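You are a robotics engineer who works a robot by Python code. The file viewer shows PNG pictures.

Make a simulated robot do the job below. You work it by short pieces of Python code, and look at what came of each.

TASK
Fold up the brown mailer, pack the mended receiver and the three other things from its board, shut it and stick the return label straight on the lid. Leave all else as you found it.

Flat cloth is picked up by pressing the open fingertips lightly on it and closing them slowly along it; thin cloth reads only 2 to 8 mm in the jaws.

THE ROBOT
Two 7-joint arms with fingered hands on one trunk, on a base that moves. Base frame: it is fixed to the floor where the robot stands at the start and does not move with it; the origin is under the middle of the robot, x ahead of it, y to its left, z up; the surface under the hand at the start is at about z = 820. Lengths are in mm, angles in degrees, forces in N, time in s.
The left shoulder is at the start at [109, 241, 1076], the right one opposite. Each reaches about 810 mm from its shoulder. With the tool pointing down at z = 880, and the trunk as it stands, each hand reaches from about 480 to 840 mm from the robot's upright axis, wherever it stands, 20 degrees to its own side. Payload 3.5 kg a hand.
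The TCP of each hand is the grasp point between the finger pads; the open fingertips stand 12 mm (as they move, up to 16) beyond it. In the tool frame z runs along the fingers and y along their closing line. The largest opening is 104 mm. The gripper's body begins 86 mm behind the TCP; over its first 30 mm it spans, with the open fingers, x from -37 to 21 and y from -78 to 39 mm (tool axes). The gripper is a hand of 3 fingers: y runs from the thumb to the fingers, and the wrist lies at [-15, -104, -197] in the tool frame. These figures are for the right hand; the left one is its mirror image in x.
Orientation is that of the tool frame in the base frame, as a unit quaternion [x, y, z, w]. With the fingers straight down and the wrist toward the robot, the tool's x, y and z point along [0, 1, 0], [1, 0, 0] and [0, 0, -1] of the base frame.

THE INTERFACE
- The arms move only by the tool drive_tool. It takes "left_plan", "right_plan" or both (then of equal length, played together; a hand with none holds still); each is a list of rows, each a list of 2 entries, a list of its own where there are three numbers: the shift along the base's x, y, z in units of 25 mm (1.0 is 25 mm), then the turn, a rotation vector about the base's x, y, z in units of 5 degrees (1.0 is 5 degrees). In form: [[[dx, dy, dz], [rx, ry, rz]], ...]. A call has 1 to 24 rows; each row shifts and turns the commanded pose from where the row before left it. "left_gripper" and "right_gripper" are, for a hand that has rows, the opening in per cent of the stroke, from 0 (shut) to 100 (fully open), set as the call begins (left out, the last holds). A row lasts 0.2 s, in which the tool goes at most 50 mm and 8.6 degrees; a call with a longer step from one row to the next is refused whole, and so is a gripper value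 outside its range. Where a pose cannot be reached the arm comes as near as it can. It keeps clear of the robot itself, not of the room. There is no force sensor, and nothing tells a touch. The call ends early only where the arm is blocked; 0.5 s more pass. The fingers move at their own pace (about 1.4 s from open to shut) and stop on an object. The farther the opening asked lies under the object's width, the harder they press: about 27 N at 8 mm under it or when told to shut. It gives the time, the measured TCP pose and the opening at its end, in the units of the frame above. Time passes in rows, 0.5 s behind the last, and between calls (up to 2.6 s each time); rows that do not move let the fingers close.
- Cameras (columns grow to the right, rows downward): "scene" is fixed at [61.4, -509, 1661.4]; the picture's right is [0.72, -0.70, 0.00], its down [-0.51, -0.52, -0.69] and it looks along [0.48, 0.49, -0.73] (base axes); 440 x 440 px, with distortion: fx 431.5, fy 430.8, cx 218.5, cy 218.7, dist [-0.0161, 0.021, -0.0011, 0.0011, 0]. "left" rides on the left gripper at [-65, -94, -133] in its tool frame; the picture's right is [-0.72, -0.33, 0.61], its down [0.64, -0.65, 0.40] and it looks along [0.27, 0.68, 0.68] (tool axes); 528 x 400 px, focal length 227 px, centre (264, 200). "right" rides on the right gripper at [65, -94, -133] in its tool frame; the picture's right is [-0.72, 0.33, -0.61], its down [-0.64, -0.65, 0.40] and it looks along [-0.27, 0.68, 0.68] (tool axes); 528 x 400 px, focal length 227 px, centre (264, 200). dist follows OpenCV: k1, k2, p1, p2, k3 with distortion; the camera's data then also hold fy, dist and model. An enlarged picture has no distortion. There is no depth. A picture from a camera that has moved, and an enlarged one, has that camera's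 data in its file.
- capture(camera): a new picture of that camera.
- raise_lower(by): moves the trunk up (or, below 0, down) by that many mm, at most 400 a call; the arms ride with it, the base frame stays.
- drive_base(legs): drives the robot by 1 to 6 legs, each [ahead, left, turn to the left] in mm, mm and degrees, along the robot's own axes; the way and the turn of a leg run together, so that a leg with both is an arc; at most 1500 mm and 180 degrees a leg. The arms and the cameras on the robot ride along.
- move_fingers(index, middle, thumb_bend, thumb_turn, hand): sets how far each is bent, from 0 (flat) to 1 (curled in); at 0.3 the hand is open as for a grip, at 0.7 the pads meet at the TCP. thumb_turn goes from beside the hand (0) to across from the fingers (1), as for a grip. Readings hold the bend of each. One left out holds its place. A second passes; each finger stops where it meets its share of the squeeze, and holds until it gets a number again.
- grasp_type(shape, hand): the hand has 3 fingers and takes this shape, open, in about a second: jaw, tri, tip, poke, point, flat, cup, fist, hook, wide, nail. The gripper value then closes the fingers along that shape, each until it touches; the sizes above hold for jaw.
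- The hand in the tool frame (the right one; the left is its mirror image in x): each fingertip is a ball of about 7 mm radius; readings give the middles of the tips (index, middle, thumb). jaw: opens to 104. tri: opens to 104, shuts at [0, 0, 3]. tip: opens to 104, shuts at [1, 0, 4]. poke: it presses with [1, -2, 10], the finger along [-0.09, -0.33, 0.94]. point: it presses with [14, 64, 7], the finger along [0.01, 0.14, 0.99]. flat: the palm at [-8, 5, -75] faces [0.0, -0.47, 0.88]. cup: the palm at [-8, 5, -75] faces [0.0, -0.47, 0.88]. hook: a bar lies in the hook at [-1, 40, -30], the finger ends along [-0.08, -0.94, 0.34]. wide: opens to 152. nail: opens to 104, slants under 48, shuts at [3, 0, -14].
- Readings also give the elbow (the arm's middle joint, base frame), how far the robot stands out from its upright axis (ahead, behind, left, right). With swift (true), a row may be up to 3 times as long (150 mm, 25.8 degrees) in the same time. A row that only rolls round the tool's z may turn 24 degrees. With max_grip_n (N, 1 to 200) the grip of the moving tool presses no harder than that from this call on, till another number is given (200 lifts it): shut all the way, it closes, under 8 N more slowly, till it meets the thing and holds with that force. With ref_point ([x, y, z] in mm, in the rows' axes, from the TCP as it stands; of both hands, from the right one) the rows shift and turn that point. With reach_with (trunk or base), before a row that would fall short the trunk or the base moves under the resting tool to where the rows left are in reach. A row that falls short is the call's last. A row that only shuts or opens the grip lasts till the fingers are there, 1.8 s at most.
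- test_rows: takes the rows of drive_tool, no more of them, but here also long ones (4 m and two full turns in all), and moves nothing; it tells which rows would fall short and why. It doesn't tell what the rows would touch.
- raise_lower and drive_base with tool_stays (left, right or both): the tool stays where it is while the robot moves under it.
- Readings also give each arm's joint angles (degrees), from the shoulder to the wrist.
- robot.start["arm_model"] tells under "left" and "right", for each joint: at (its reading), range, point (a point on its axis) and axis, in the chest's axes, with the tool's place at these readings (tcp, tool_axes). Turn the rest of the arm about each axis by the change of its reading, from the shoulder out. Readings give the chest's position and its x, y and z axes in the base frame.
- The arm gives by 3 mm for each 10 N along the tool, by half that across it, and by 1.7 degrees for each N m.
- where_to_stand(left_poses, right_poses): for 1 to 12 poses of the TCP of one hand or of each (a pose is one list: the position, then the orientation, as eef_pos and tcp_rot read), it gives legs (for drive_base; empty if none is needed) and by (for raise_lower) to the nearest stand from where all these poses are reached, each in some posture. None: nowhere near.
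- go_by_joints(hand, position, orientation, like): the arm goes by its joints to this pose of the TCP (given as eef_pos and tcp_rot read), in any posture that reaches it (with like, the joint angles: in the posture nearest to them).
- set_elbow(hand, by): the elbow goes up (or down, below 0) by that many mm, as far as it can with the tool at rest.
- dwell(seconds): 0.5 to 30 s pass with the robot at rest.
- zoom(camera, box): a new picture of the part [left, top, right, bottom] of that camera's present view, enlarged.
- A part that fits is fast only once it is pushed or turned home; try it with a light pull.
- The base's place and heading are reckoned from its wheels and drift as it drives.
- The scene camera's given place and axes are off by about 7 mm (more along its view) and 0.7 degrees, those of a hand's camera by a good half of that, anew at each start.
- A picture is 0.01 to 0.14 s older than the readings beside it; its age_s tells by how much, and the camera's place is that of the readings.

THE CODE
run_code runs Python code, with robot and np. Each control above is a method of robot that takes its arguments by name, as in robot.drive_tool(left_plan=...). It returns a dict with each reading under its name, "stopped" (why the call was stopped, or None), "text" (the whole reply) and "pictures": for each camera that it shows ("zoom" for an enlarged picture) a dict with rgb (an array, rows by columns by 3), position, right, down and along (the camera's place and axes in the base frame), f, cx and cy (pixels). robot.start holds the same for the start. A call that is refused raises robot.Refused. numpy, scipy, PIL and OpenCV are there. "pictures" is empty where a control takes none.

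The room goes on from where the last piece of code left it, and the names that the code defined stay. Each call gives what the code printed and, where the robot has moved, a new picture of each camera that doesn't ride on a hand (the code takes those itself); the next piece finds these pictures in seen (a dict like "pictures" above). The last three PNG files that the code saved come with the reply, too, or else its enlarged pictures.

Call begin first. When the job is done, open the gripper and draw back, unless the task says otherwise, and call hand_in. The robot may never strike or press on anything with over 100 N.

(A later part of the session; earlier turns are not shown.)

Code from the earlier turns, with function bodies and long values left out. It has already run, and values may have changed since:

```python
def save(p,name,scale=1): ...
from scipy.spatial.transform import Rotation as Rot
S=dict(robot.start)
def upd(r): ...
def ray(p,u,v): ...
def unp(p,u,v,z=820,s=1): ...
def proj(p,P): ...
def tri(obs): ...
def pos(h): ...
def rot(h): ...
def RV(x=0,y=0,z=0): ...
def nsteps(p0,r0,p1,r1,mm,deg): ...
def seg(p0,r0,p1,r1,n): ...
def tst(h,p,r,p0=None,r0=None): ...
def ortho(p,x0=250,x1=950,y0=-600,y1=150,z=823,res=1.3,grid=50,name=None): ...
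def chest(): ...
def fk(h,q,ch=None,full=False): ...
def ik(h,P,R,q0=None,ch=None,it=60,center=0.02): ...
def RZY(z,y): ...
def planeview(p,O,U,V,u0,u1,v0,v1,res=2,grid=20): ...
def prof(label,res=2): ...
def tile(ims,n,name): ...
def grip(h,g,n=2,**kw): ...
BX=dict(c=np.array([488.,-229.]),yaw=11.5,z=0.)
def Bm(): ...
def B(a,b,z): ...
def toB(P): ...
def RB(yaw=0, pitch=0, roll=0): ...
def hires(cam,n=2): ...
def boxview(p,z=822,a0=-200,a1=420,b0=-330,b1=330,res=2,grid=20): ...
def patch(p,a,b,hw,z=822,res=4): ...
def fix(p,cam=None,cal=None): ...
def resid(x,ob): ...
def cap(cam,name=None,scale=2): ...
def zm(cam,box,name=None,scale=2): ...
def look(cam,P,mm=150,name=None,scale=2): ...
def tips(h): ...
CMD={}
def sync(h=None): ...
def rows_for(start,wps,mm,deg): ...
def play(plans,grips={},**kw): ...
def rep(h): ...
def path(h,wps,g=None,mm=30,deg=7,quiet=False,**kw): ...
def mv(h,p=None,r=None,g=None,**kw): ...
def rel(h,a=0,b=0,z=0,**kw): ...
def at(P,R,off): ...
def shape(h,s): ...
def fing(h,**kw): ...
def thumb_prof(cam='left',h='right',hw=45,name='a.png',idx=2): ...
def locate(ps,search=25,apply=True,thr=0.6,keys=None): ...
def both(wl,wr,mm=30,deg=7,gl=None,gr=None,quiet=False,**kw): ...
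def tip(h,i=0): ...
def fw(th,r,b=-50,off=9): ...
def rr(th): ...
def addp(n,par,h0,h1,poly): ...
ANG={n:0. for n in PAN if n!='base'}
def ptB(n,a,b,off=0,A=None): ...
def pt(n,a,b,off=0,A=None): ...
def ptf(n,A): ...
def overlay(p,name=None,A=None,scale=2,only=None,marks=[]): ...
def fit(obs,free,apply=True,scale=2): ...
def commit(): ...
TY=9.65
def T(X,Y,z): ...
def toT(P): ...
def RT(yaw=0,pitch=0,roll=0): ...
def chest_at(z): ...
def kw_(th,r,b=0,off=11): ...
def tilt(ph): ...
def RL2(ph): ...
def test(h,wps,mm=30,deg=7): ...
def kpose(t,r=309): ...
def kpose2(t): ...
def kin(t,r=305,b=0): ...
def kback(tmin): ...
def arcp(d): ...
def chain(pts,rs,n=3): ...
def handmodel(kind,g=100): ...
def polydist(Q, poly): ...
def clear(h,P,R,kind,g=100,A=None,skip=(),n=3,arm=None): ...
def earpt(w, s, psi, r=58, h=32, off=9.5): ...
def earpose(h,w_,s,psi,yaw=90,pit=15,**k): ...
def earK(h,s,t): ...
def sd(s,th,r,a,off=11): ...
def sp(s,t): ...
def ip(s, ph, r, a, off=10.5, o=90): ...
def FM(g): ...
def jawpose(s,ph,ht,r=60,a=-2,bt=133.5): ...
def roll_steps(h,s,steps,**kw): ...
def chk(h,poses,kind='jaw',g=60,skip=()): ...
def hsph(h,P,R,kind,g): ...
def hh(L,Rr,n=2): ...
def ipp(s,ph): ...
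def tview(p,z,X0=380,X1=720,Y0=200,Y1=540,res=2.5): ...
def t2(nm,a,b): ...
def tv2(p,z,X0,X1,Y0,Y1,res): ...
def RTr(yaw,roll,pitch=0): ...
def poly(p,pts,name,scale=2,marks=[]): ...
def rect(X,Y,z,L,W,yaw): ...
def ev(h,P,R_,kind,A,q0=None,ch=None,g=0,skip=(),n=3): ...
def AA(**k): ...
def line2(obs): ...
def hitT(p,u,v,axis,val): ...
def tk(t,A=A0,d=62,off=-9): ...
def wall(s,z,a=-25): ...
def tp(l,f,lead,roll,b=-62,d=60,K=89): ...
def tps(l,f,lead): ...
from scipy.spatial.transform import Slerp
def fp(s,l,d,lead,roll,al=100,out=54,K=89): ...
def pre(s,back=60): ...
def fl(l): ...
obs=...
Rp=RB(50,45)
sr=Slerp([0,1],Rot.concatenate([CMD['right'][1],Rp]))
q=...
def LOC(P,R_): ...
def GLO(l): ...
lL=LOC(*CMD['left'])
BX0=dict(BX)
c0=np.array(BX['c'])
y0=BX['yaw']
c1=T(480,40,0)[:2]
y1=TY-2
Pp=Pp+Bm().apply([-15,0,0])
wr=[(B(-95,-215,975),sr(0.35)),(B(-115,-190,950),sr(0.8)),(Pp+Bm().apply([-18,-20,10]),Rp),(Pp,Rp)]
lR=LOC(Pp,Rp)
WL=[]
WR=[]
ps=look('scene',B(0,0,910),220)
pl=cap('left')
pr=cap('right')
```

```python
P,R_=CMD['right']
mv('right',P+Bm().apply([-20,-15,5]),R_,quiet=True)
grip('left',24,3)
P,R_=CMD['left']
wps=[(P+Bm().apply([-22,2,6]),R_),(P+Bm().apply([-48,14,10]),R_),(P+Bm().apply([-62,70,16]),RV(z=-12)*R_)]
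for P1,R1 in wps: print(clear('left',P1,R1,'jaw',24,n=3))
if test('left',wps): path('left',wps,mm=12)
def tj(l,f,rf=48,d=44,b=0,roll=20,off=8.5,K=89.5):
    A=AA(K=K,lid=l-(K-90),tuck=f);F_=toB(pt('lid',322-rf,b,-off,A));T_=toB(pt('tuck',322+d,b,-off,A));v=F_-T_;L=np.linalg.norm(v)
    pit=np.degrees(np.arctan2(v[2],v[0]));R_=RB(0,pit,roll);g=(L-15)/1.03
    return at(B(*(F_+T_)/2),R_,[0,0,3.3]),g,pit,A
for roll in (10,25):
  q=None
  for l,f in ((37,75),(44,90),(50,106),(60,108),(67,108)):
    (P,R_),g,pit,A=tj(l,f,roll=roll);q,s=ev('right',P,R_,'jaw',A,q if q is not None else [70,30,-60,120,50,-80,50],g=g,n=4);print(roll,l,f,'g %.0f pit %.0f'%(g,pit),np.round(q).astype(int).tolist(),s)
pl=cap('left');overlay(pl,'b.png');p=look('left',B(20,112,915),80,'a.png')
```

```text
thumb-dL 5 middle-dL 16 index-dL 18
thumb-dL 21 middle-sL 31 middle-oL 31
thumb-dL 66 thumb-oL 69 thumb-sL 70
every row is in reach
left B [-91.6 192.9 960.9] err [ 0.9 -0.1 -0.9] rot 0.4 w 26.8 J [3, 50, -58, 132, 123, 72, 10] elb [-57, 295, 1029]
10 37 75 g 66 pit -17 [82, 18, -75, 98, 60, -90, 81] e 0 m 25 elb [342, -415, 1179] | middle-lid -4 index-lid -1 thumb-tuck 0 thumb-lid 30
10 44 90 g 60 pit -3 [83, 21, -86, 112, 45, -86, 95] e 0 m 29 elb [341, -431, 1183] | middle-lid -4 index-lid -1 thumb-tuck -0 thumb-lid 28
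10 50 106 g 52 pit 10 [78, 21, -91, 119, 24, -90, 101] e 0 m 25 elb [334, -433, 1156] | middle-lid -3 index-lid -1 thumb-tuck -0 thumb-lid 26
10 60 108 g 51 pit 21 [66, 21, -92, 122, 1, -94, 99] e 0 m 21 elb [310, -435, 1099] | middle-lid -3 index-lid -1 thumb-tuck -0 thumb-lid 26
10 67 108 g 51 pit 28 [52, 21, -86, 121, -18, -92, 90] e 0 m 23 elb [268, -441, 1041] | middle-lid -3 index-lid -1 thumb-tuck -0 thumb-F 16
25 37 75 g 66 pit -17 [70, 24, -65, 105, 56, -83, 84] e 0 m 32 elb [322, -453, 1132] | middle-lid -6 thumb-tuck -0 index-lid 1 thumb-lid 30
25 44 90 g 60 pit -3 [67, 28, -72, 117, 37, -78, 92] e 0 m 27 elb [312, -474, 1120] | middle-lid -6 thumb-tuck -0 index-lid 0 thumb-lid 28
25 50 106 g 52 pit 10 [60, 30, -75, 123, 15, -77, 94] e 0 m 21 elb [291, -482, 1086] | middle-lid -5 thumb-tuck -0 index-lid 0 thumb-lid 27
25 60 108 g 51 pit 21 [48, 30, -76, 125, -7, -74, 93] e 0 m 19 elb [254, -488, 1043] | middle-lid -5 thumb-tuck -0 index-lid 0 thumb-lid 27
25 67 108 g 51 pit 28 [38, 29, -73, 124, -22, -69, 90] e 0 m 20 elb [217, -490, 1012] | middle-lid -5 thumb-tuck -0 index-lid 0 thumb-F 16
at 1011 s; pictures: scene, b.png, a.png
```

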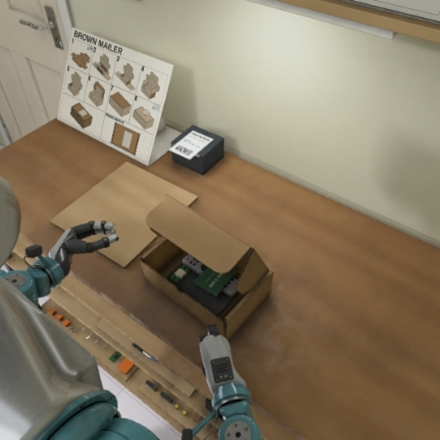

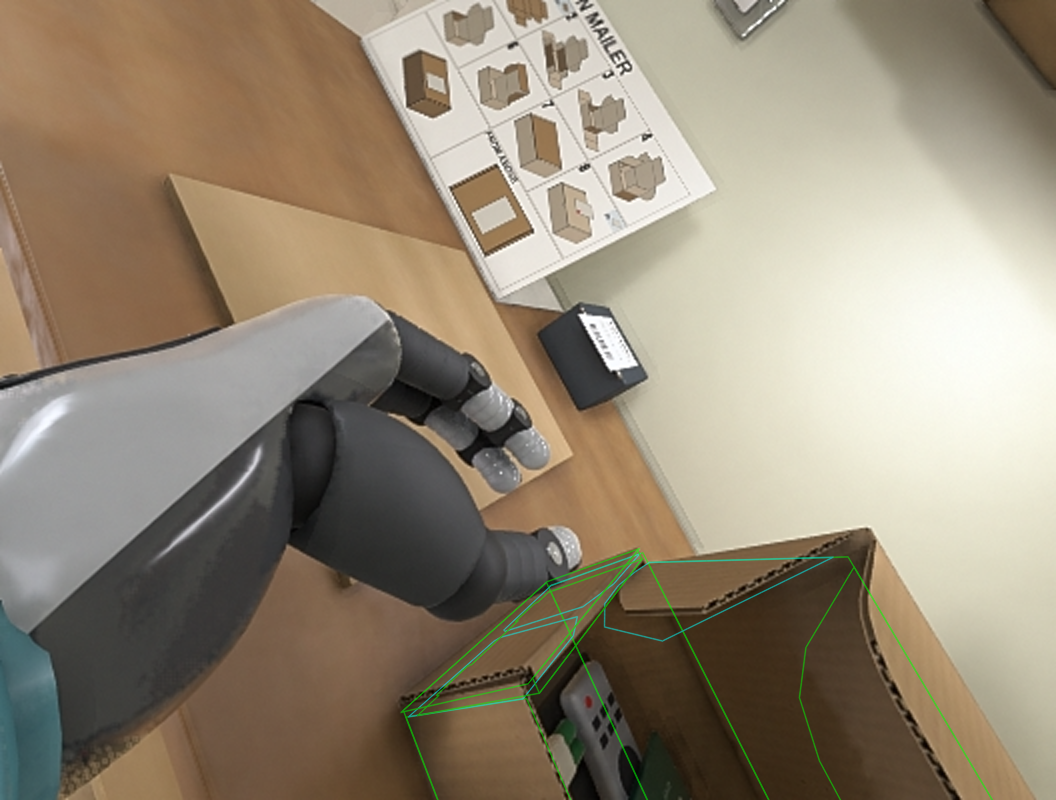

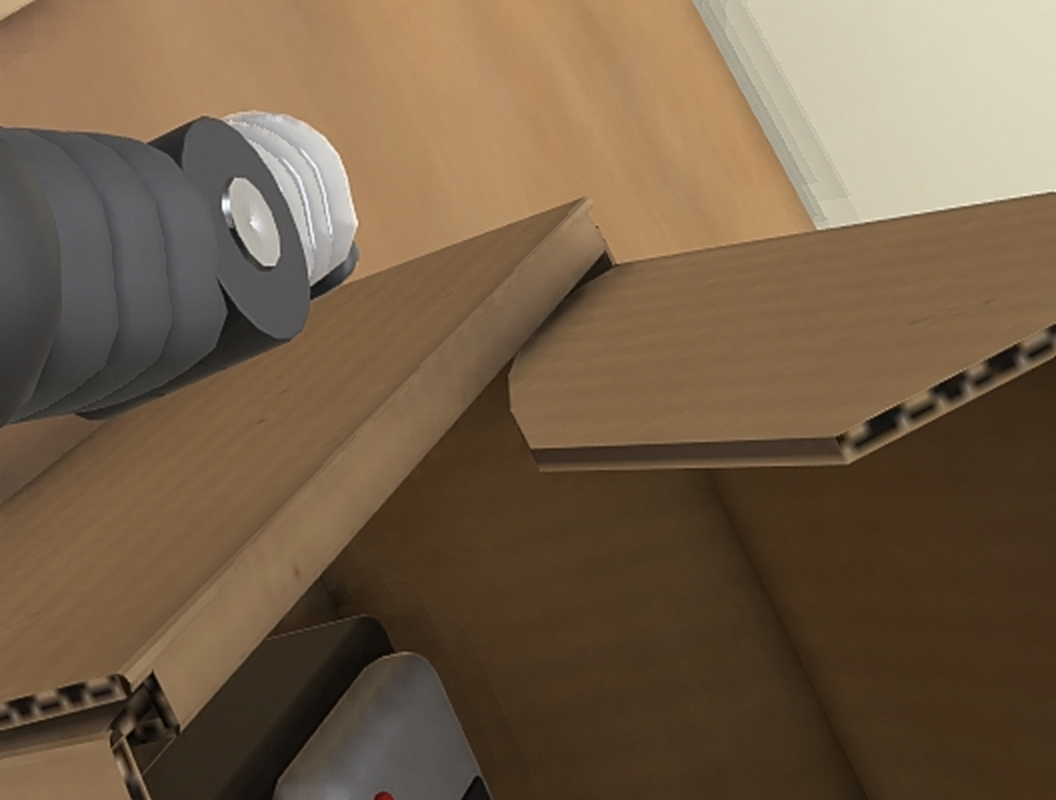

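```python
ANG['lid']=28
fit([(pl,'lid',322,112,868,529),(pl,'dL',287.5,190.5,706,612),(pl,'base',-79,123,402,700),(pl,'sL',-79,210.5,527,668),(pl,'sL',79,210.5,638,548),(p,'dL',235,190.5,533,452),(p,'sL',79,210.5,586,199)],['lid','dL','da','db'],apply=False)
(P0,R0_),g0,pit,A=tj(27,75,roll=15);print(g0,pit,toB(P0))
sr=Slerp([0,1],Rot.concatenate([CMD['right'][1],R0_]))
zt=R0_.apply([0,0,1])
wr=[(B(-130,-150,980),sr(0.25)),(B(-110,-110,1080),sr(0.55)),(B(-30,-30,1110),sr(0.9)),(P0-zt*55,R0_)]
q=None
for P,R_ in wr: q,s=ev('right',P,R_,'jaw',A,q,g=75);print(np.round(q).astype(int).tolist(),s)
st=[(27,75),(37,78),(44,90),(50,104),(60,108),(68,108)]
ok=test('right',wr+[tj(l,f,roll=15)[0] for l,f in st])
if ok:
    path('right',wr,g=75,max_grip_n=200)
    pr=cap('right');overlay(pr,'a.png',A=A);pl=cap('left');overlay(pl,'b.png',A=A);ps=look('scene',B(0,0,950),200);overlay(ps,'c.png',A=A)
```

```text
{'lid': 28.9, 'dL': 87.2, 'da': 1.8, 'db': 2.1} res [0.7 1.  2.  2.6 2.  1.  2.3]
66.38157178432475 -27.17365518579953 [   3.4   -0.9 1032.6]
[-11, 2, 12, 144, -129, 77, 154] e 1 m 0 elb [-7, -420, 946] | middle-tuck 39 index-tuck 41 middle-dR 41
[20, -19, 3, 144, -164, 115, 172] e 31 m 0 elb [131, -285, 974] | middle-tuck 33 index-tuck 40 middle-lid 70
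[42, -23, 10, 110, -164, 115, 172] e 57 m 0 elb [214, -253, 1034] | middle-tuck 28 middle-lid 29 index-tuck 34
[51, -23, 16, 89, -164, 115, 172] e 33 m 0 elb [247, -251, 1067] | middle-lid 41 thumb-tuck 44 index-lid 46
right hand would fall short: row 1, 2, 3, 4, 5, 6, 7, 8, 9, 10 (row 1: joint 4 at its end (1 is at the shoulder); short by 5.0 mm and 1.0 degrees; another posture of the arm reaches the last pose; with reach_with the robot looks for a place from which the rows are in reach)
at 1011 s; pictures: scene
```

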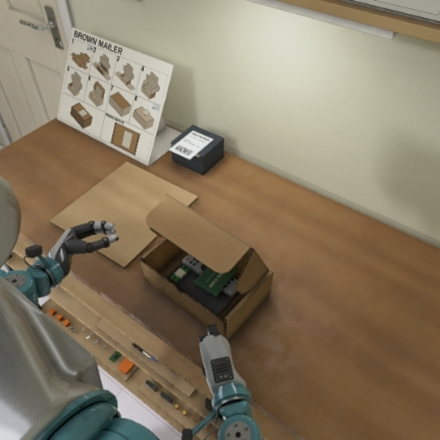

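```python
ANG.update(lid=28.9,dL=87.5);BX['c']=B(1.2,1.2,0)[:2]
P,R_=CMD['right']
w=[(B(-120,-200,930),R_),(B(-40,-360,1060),RB(60,45))]
ok=test('right',w)
if ok:
    path('right',w)
    Pt,Rt=B(-20,-330,1090),RB(55,15)
    q,e,er,m,pts=ik('right',Pt,Rt,[45,50,-30,110,90,-70,-10]);print(np.round(q),e,m,pts[3])
    r=upd(robot.go_by_joints(hand='right',position=Pt.tolist(),orientation=Rt.as_quat().tolist(),like=q.tolist()));print(r['stopped']);sync('right');rep('right')
```

```text
every row is in reach
right B [ -37.9 -361.  1061.4] err [ 2.1 -1.   1.4] rot 0.6 w 0.0 J [5, 53, 18, 94, -52, 70, 109] elb [110, -633, 1068]
[ 34.  69. -11. 106. 105. -67. -34.] 2.5421149729252077e-13 38.49054800322904 [ 166.4 -659.  1157.6]
None
right B [ -20.9 -330.1 1091.1] err [0. 0. 0.] rot 0.0 w 0.0 J [33, 69, -10, 106, 104, -68, -33] elb [166, -656, 1153]
at 1018 s; pictures: scene
```

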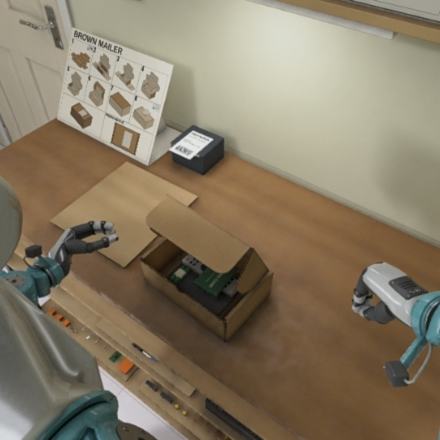

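```python
(P0,R0_),g0,pit,A=tj(28,75,roll=15);print(g0,pit,toB(P0))
sr=Slerp([0,1],Rot.concatenate([CMD['right'][1],R0_]))
zt=R0_.apply([0,0,1])
wr=[(B(0,-180,1110),sr(0.45)),(B(15,-60,1100),sr(0.9)),(P0-zt*55,R0_)]
q=None
for P,R_ in wr: q,s=ev('right',P,R_,'jaw',A,q,g=75);print(np.round(q).astype(int).tolist(),s)
st=[(28,75),(37,78),(44,90),(50,104),(60,108),(68,108)]
ok=test('right',wr+[tj(l,f,roll=15)[0] for l,f in st])
if ok:
    path('right',wr,g=72,max_grip_n=200)
    pr=cap('right');overlay(pr,'a.png',A=A);pl=cap('left');overlay(pl,'b.png',A=A);ps=look('scene',B(0,0,950),200);overlay(ps,'c.png',A=A)
```

```text
66.38157178432476 -26.17365518579966 [   1.3   -0.9 1031.3]
[73, 49, -47, 111, 77, -82, 30] e 0 m 33 elb [282, -575, 1175] | index-lid 67 index-tuck 70 index-dR 71
[92, 27, -71, 91, 79, -88, 66] e 0 m 27 elb [344, -460, 1230] | middle-lid 46 middle-tuck 47 index-lid 50
[96, 18, -80, 81, 83, -84, 72] e 0 m 31 elb [350, -415, 1245] | middle-lid 41 thumb-tuck 44 index-lid 46
every row is in reach
right B [  24.7  -13.2 1078.4] err [ 0.   1.9 -0.5] rot 0.4 w 74.6 J [80, 12, -56, 80, 64, -100, 66] elb [346, -385, 1177]
at 1021 s; pictures: scene, a.png, b.png, c.png
```

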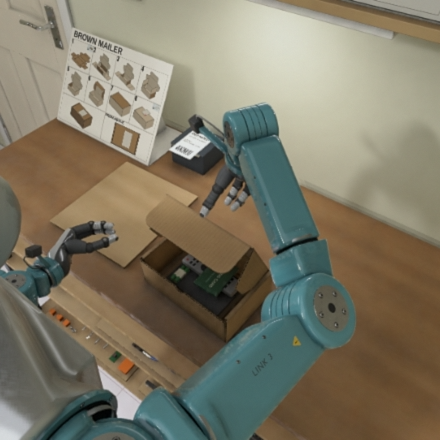

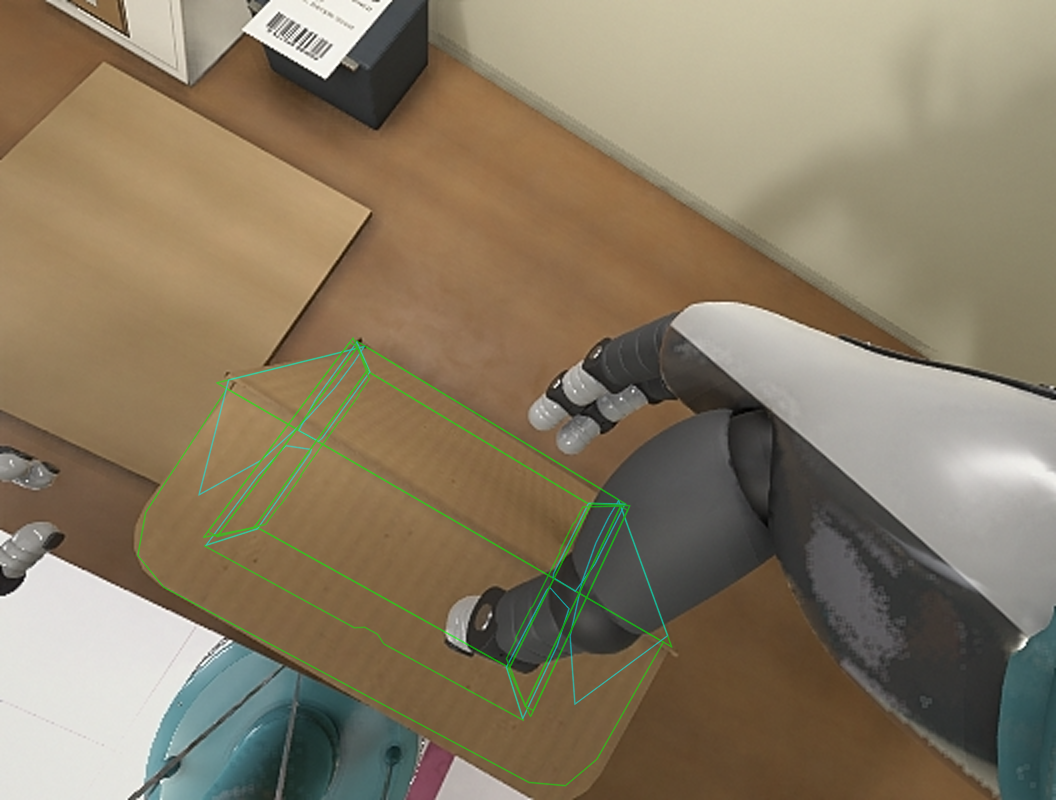

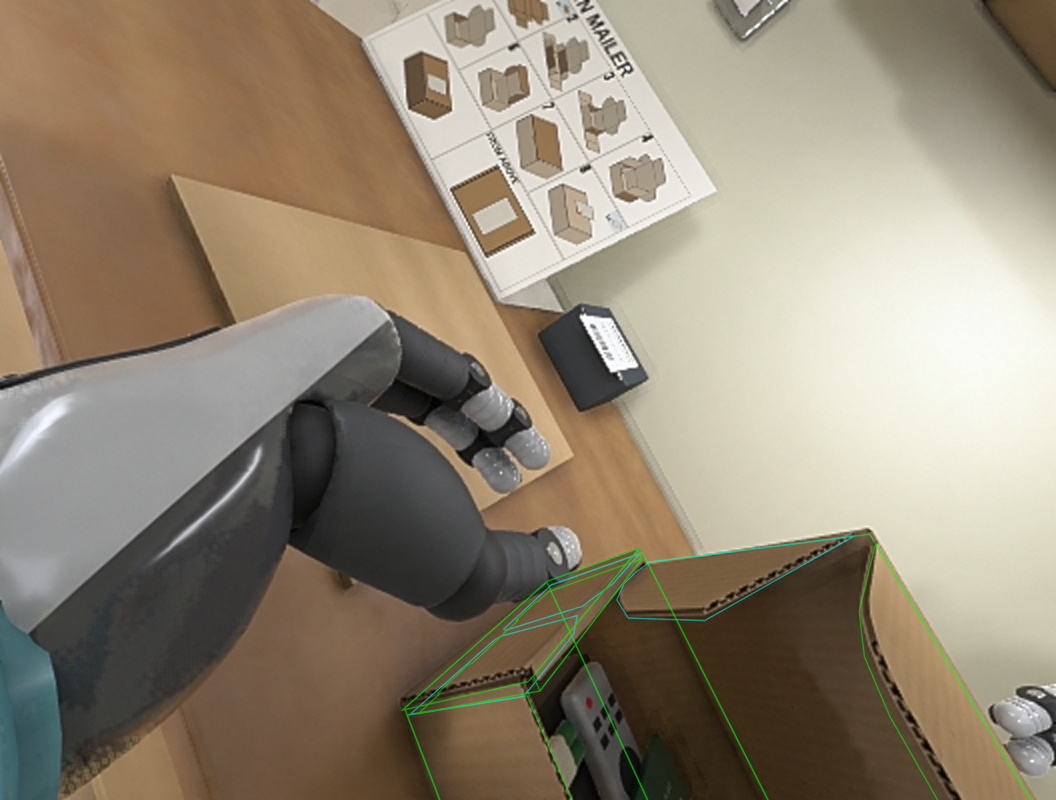

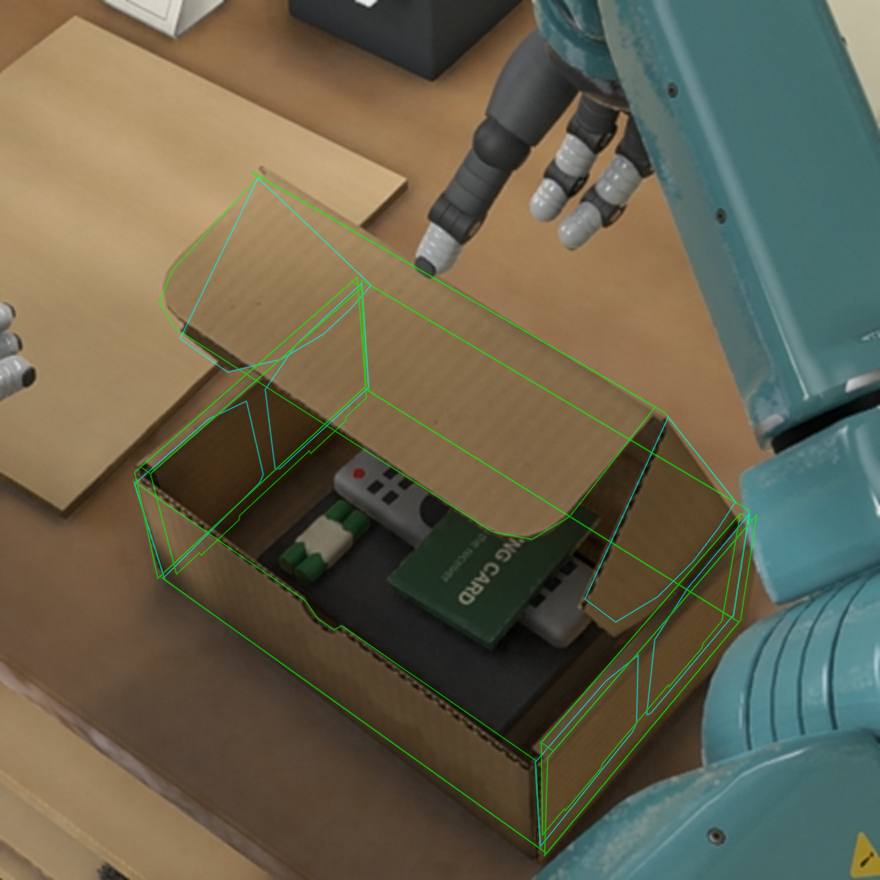

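```python
def tsteps(steps,roll=15,**k):
    global gl_
    for l,f in steps:
        (P,R_),g,pit,A=tj(l,f,roll=roll,**k)
        gg=float(np.clip(g,0,100))
        if abs(gg-gl_)<3.2: gg=gl_
        gl_=gg
        mv('right',P,R_,g=gg,mm=6,deg=3,quiet=True);print(l,f,'g %.0f pit %.0f'%(gg,pit),'w',S['right_grip_width'],'err',np.round(Bm().inv().apply(pos('right')-P),1))
    return A
gl_=72
mv('right',P0-zt*15,R0_,mm=12,quiet=True)
A=tsteps([(28,75),(33,76),(38,79),(42,83),(46,88)])
pr=cap('right');overlay(pr,'a.png',A=A);pl=cap('left');overlay(pl,'b.png',A=A);ps=look('scene',B(0,0,930),200);overlay(ps,'c.png',A=A)
```

```text
28 75 g 66 pit -26 w 72.0 err [ 1.   1.1 -0.8]
33 76 g 66 pit -21 w 66.6 err [1.6 0.6 0.3]
38 79 g 66 pit -14 w 70.0 err [ 0.6  0.  -0.9]
42 83 g 66 pit -8 w 67.4 err [-0.2  0.4 -0.8]
46 88 g 61 pit -2 w 58.8 err [0.8 0.6 0.8]
at 1028 s; pictures: scene, a.png, b.png, c.png
```

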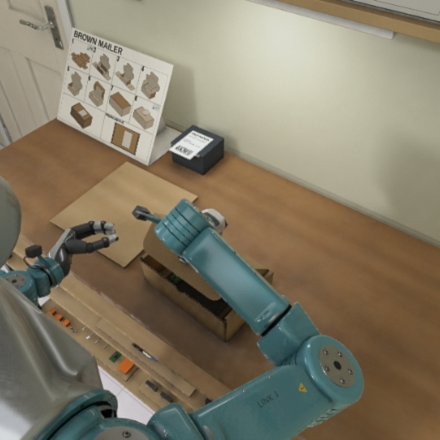

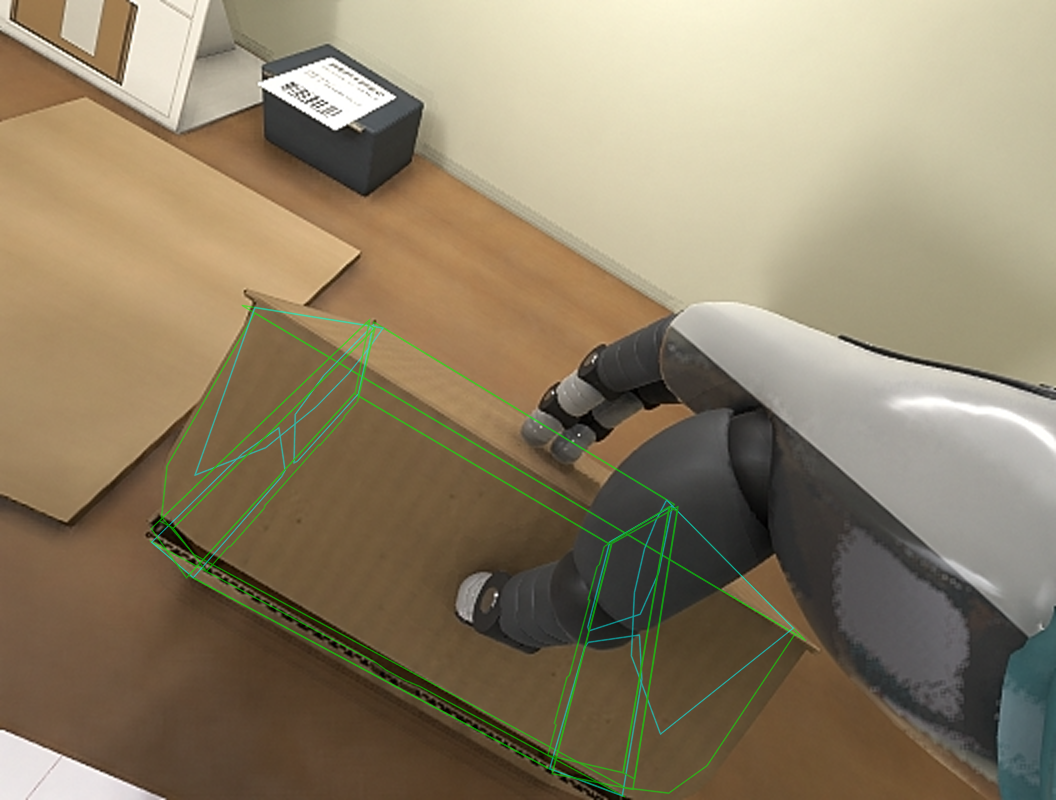

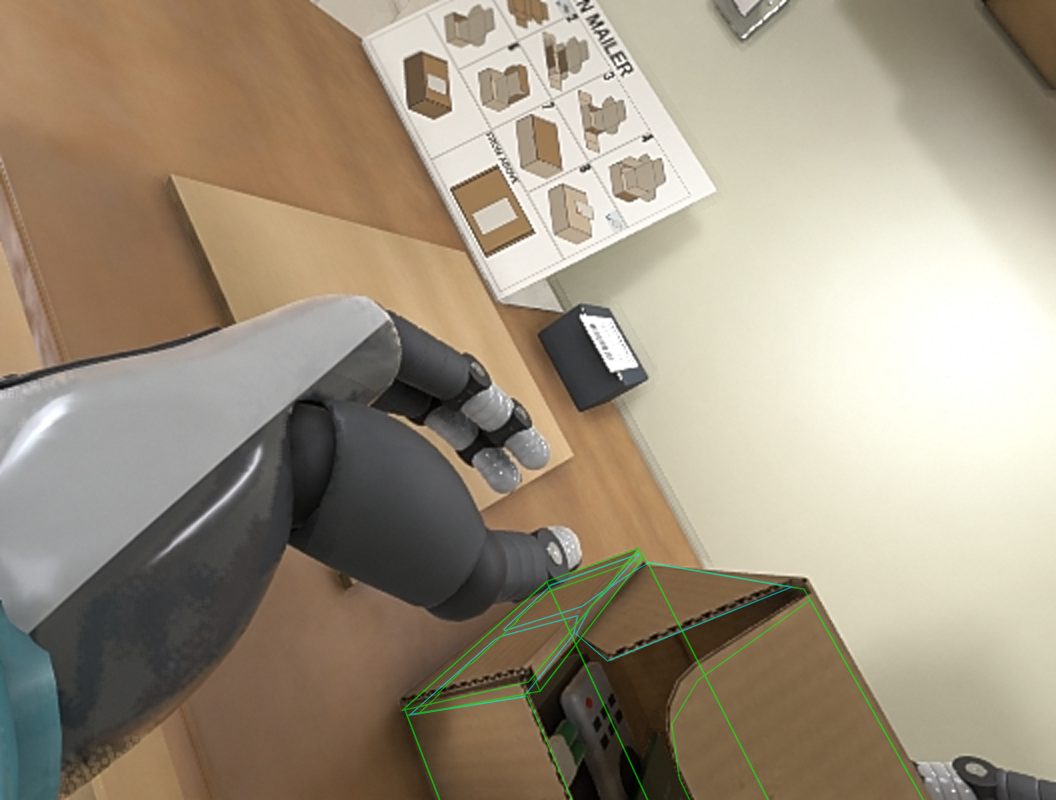

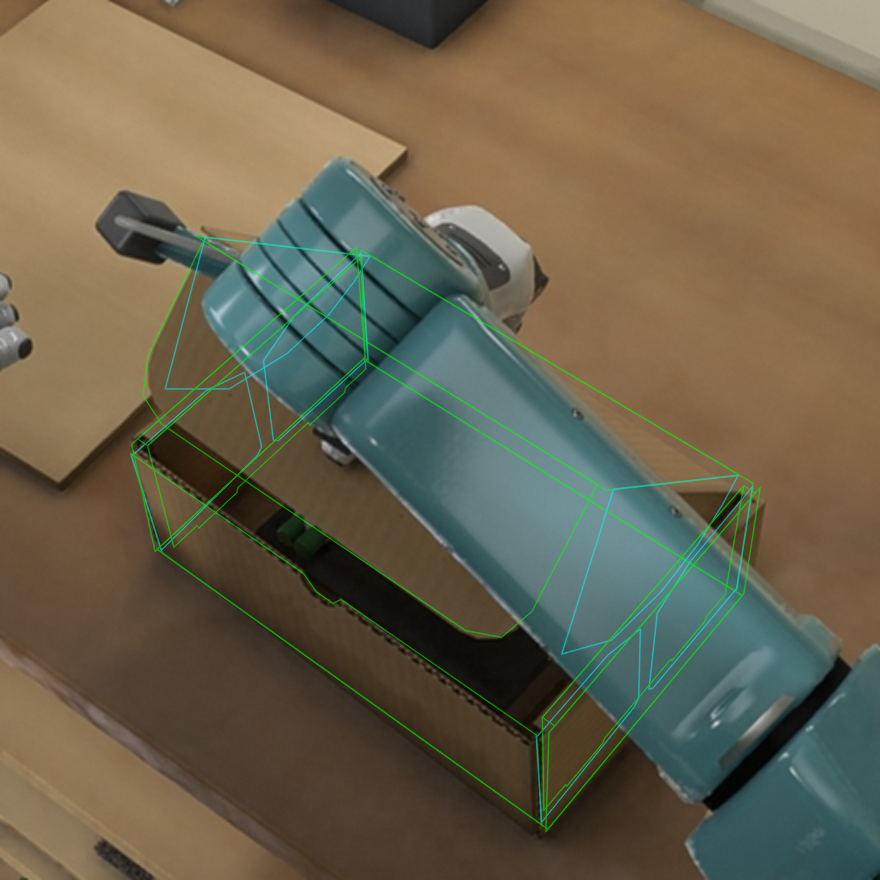

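```python
import inspect
print(ANG, BX, gl_)
print(pos('right'),toB(pos('right')),toB(pos('left')))
cap('left','l.png');cap('right','r.png');zm('scene',[150,150,300,300],'s.png')
```

```text
{'F': np.float64(86.35049031458819), 'K': 89, 'lid': 28.9, 'tuck': 75, 'eFL': 90, 'eKL': 90, 'dL': 87.5, 'oL': 90, 'sL': 90, 'iL': 90, 'eFR': 90, 'eKR': 90, 'dR': 88.3, 'oR': 90, 'sR': 90, 'iR': 90, 'da': 0.0, 'db': 0.0, 'dz': 0.0, 'ra': 0.0, 'rb': 0.0, 'rz': 0.0} {'c': array([441.1, -85.6]), 'yaw': np.float64(7.65), 'z': 0.0} 61.201881447424356
[412.4 -89.7 997.5] [-29.   -0.3 997.5] [-94.2 191.7 961.8]
at 1028 s; pictures: l.png, r.png, s.png
```

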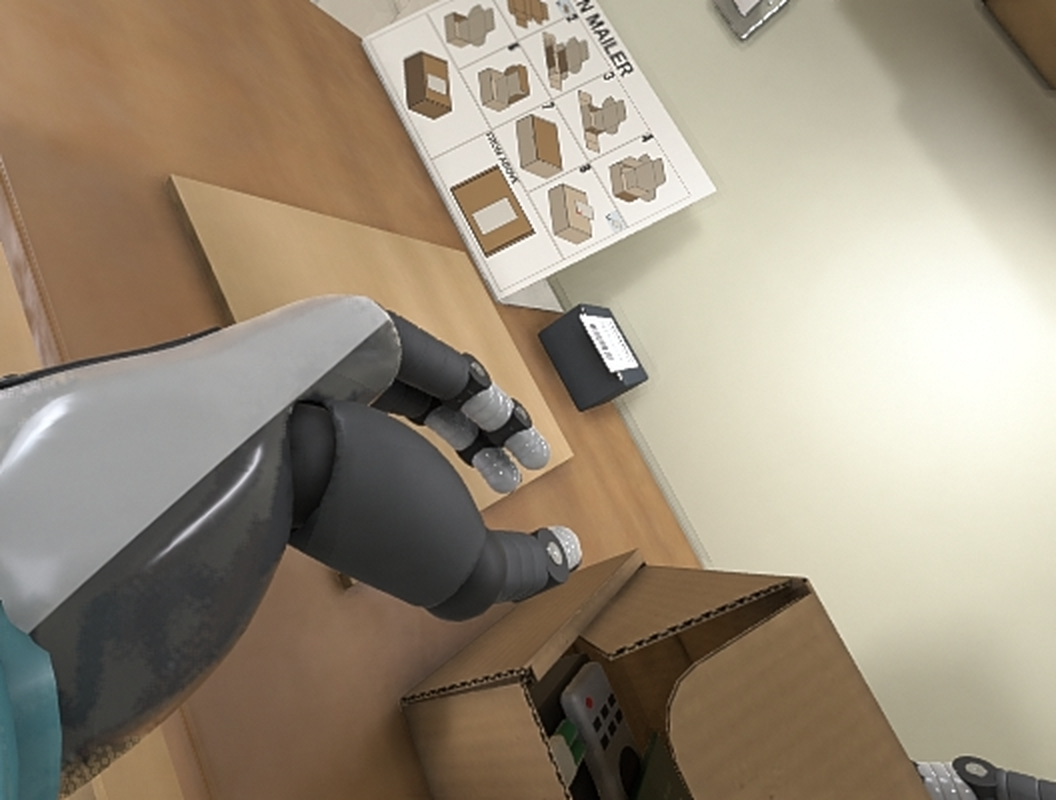

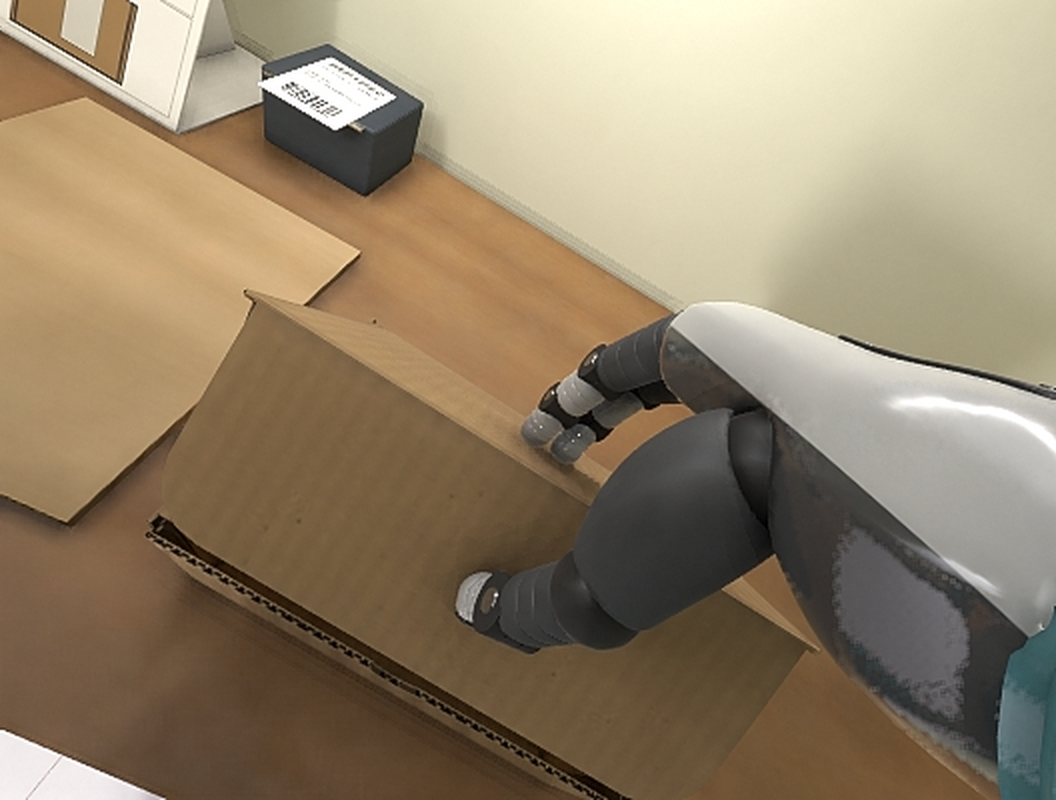

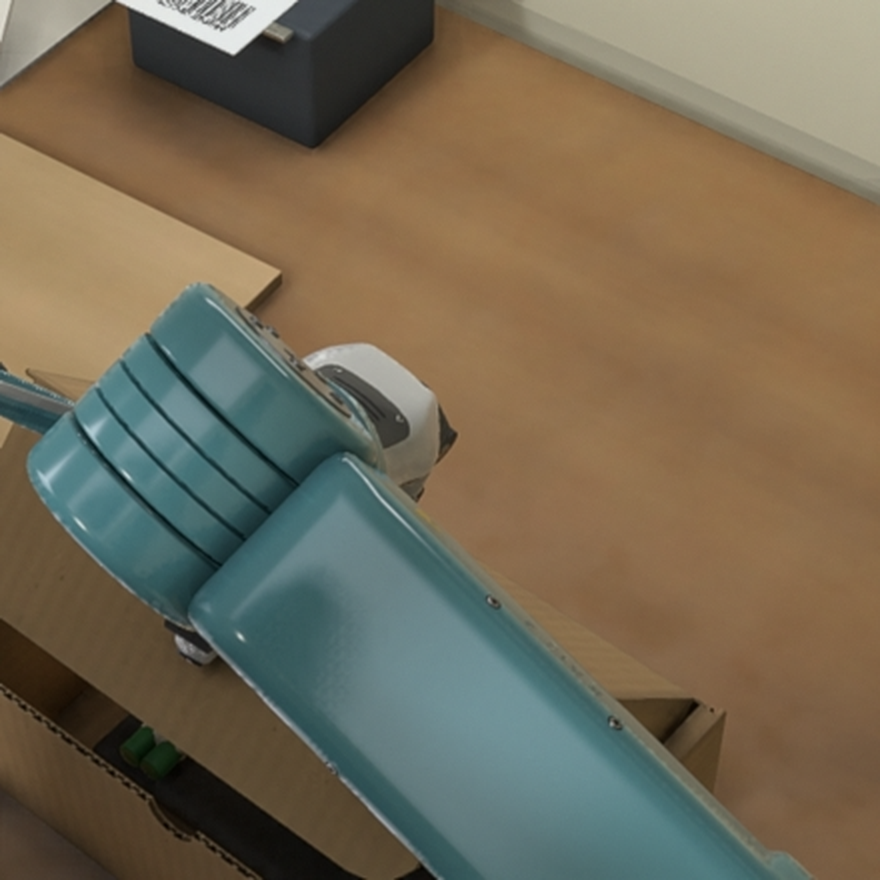

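```python
for l,f in [(46,88),(50,98),(53,106),(57,108),(60,108),(63,108),(66,108),(68,106),(72,104),(76,100),(80,98),(90,90)]:
    (P,R_),g,pit,A=tj(l,f,roll=15)
    print(l,f,'tip',np.round(toB(pt('tuck',402,0,0,A)),1),'crease',np.round(toB(pt('tuck',322,0,0,A)),1),'thumb',np.round(toB(pt('tuck',322+44,0,-8.5,A)),1),'g %.0f pit %.0f'%(g,pit))
A=tsteps([(50,98),(53,106)])
p=cap('left');overlay(p,'l.png',A,only=['lid','tuck','F','dL']);p=cap('right');overlay(p,'r.png',A,only=['lid','tuck','F'])
```

```text
46 88 tip [-88.9  -0.  963.7] crease [ -31.4   -0.  1019.3] thumb [-68.9  -0.  994.9] g 61 pit -2
50 98 tip [-81.   -0.  943.5] crease [ -38.6   -0.  1011.3] thumb [-69.1   0.  978.5] g 57 pit 7
53 106 tip [-72.3  -0.  930.3] crease [ -43.6   -0.  1005. ] thumb [-67.3  -0.  966.9] g 52 pit 13
57 108 tip [-70.5   0.  918.9] crease [-49.8  -0.  996.1] thumb [-69.4  -0.  955.8] g 51 pit 18
60 108 tip [-70.7   0.  911. ] crease [-54.   -0.  989.2] thumb [-71.5   0.  948. ] g 51 pit 21
63 108 tip [-70.4  -0.  903.1] crease [-57.9   0.  982.1] thumb [-73.2   0.  940. ] g 51 pit 24
66 108 tip [-69.7   0.  895.3] crease [-61.4  -0.  974.8] thumb [-74.4   0.  932. ] g 51 pit 27
68 106 tip [-71.8  -0.  890.3] crease [-63.5   0.  969.9] thumb [-76.5  -0.  927. ] g 52 pit 28
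72 104 tip [-72.7  -0.  879.9] crease [-67.2  -0.  959.7] thumb [-78.7   0.  916.4] g 54 pit 31
76 100 tip [-75.7  -0.  869.6] crease [-70.1  -0.  949.4] thumb [-81.7   0.  906.1] g 56 pit 34
80 98 tip [-75.2  -0.  858.9] crease [-72.4  -0.  938.8] thumb [-82.4   0.  895.1] g 57 pit 37
90 90 tip [-74.7  -0.  832. ] crease [-74.7  -0.  912. ] thumb [-83.2  -0.  868. ] g 60 pit 43
50 98 g 57 pit 7 w 58.6 err [-1.   1.2 -0.6]
53 106 g 52 pit 13 w 51.0 err [-0.4  0.6  0.1]
at 1030 s; pictures: scene, l.png, r.png
```

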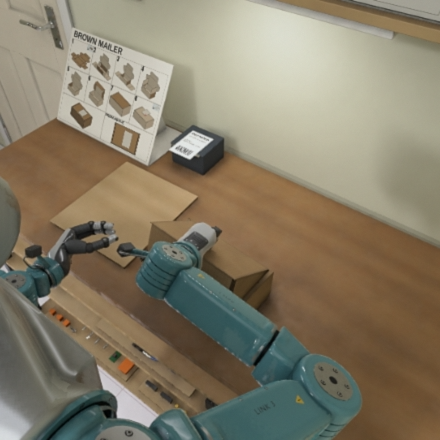

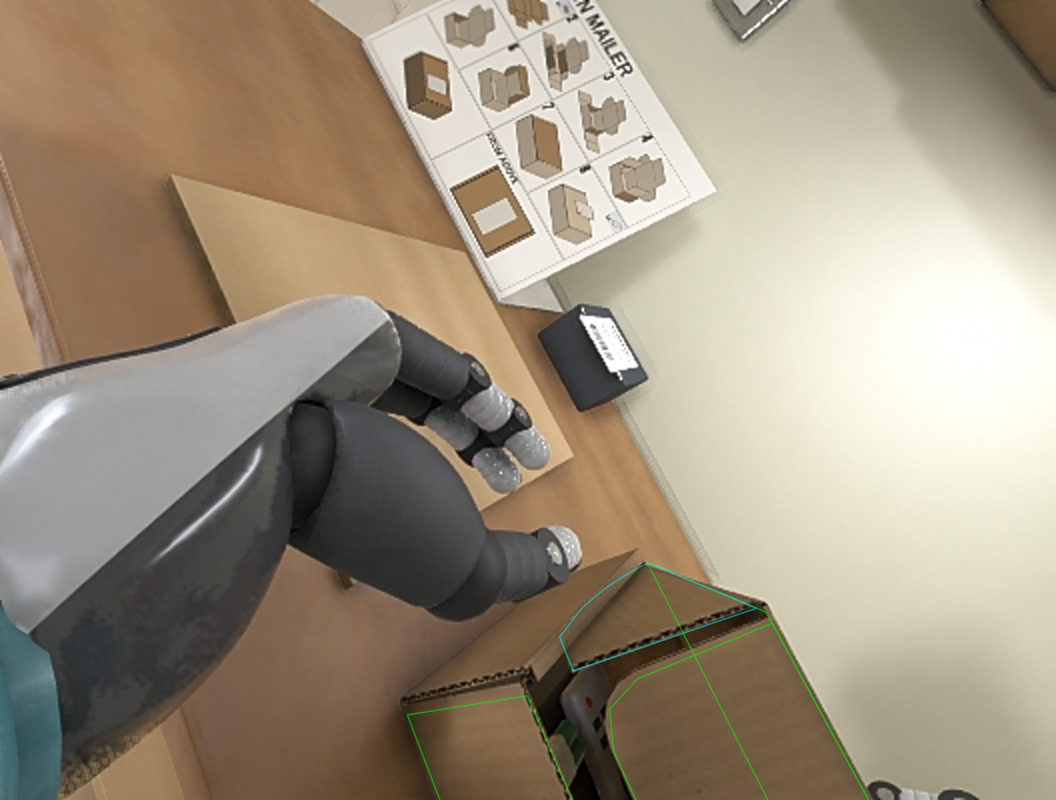

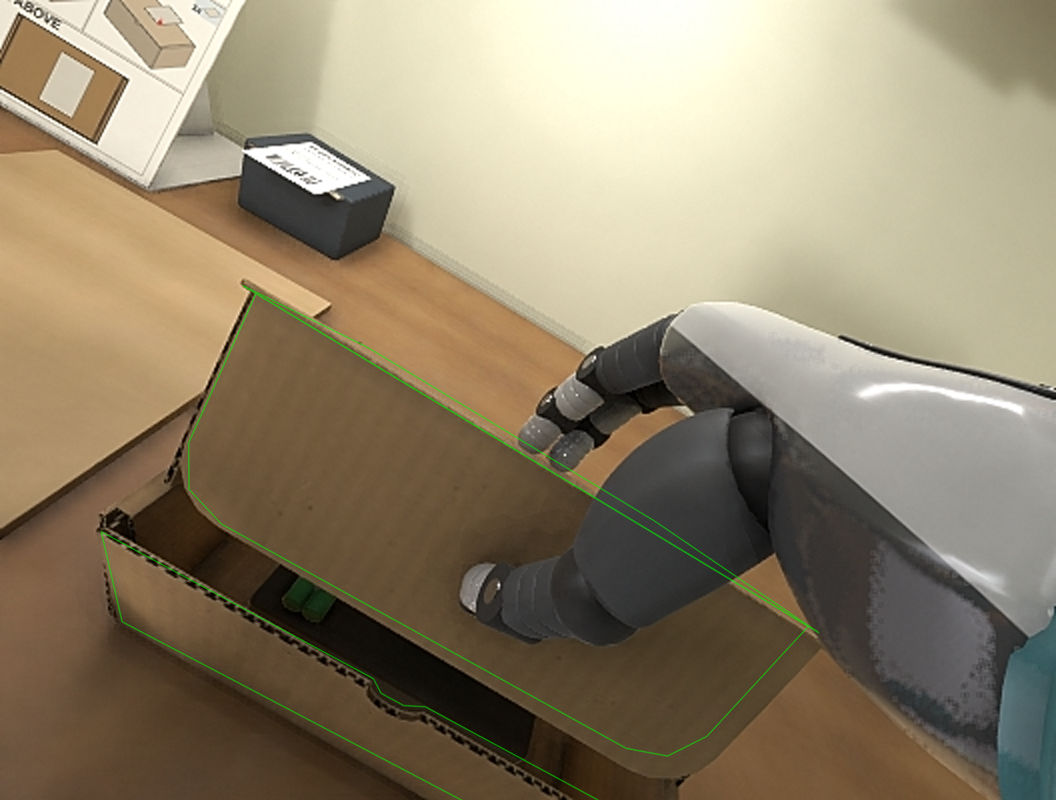

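```python
A=tsteps([(57,107),(60,107),(63,106)])
p=cap('left');overlay(p,'l.png',A,only=['lid','tuck','F','dL']);p=cap('right');overlay(p,'r.png',A,only=['lid','tuck','F']);print(S['right_joint_angles'] if 'right_joint_angles' in S else S.keys())
```

```text
57 107 g 52 pit 18 w 53.7 err [-1.   0.9  0.1]
60 107 g 52 pit 21 w 53.9 err [-0.5  1.8 -0.2]
63 106 g 52 pit 23 w 54.3 err [ 0.3  1.6 -0.5]
dict_keys(['stopped', 'text', 'time_s', 'left_eef_pos', 'left_tcp_rot', 'left_grip_width', 'left_shape', 'left_bend', 'left_fingertips', 'left_joint angles', 'left_elbow', 'right_eef_pos', 'right_tcp_rot', 'right_grip_width', 'right_shape', 'right_bend', 'right_fingertips', 'right_joint angles', 'right_elbow', 'trunk travel left (down, up)', 'robot x, y, heading', 'stands out', 'chest position', 'chest axes', 'pictures', 'arm_model', "right joints allow a turn about the tool's z of", "left joints allow a turn about the tool's z of", 'right hand out of reach, approached as far as the arm can', 'left hand out of reach, approached as far as the arm can'])
at 1032 s; pictures: scene, l.png, r.png
```

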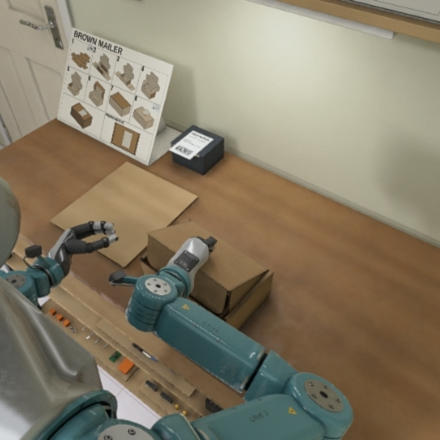

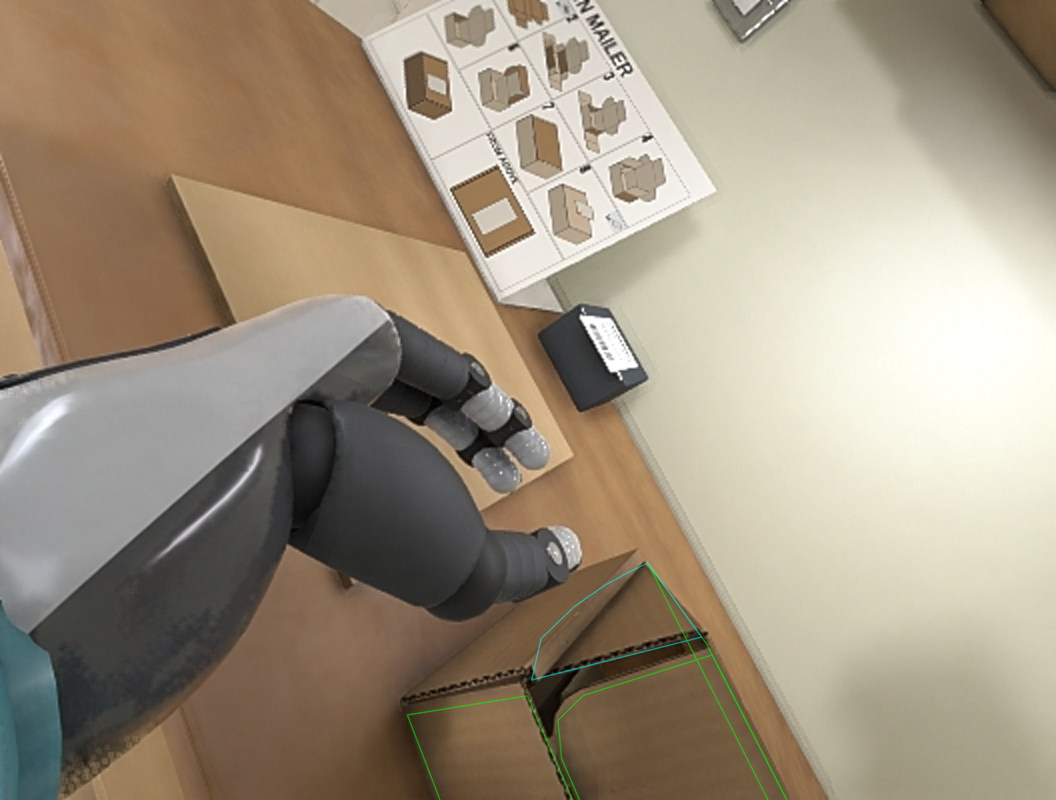

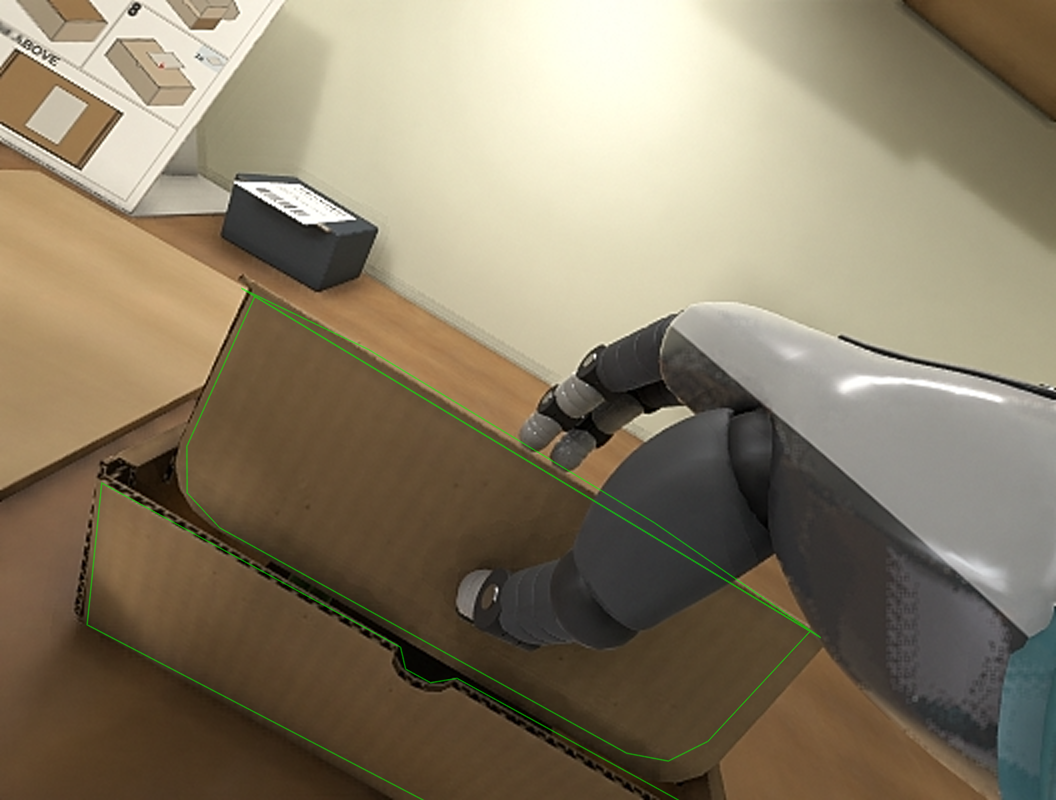

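```python
A=tsteps([(66,105),(68.5,104)])
p=cap('left');overlay(p,'l.png',A,only=['lid','tuck','F','dL']);p=cap('right');overlay(p,'r.png',A,only=['lid','tuck','F']);print(S['right_joint angles'],[np.round(toB(t),1) for t in tips('right')])
zm('scene',[170,230,290,350],'s.png')
```

```text
66 105 g 52 pit 26 w 54.8 err [0.1 0.6 0.7]
68.5 104 g 52 pit 28 w 54.9 err [ 0.5  0.6 -1.4]
[53.9, 24.5, -89.5, 122.5, -17.0, -86.4, 96.6] [array([-18.3,   6.2, 955.6]), array([-14.4, -10. , 954.2]), array([-79.9,   1.5, 924.9])]
at 1034 s; pictures: scene, l.png, r.png, s.png
```

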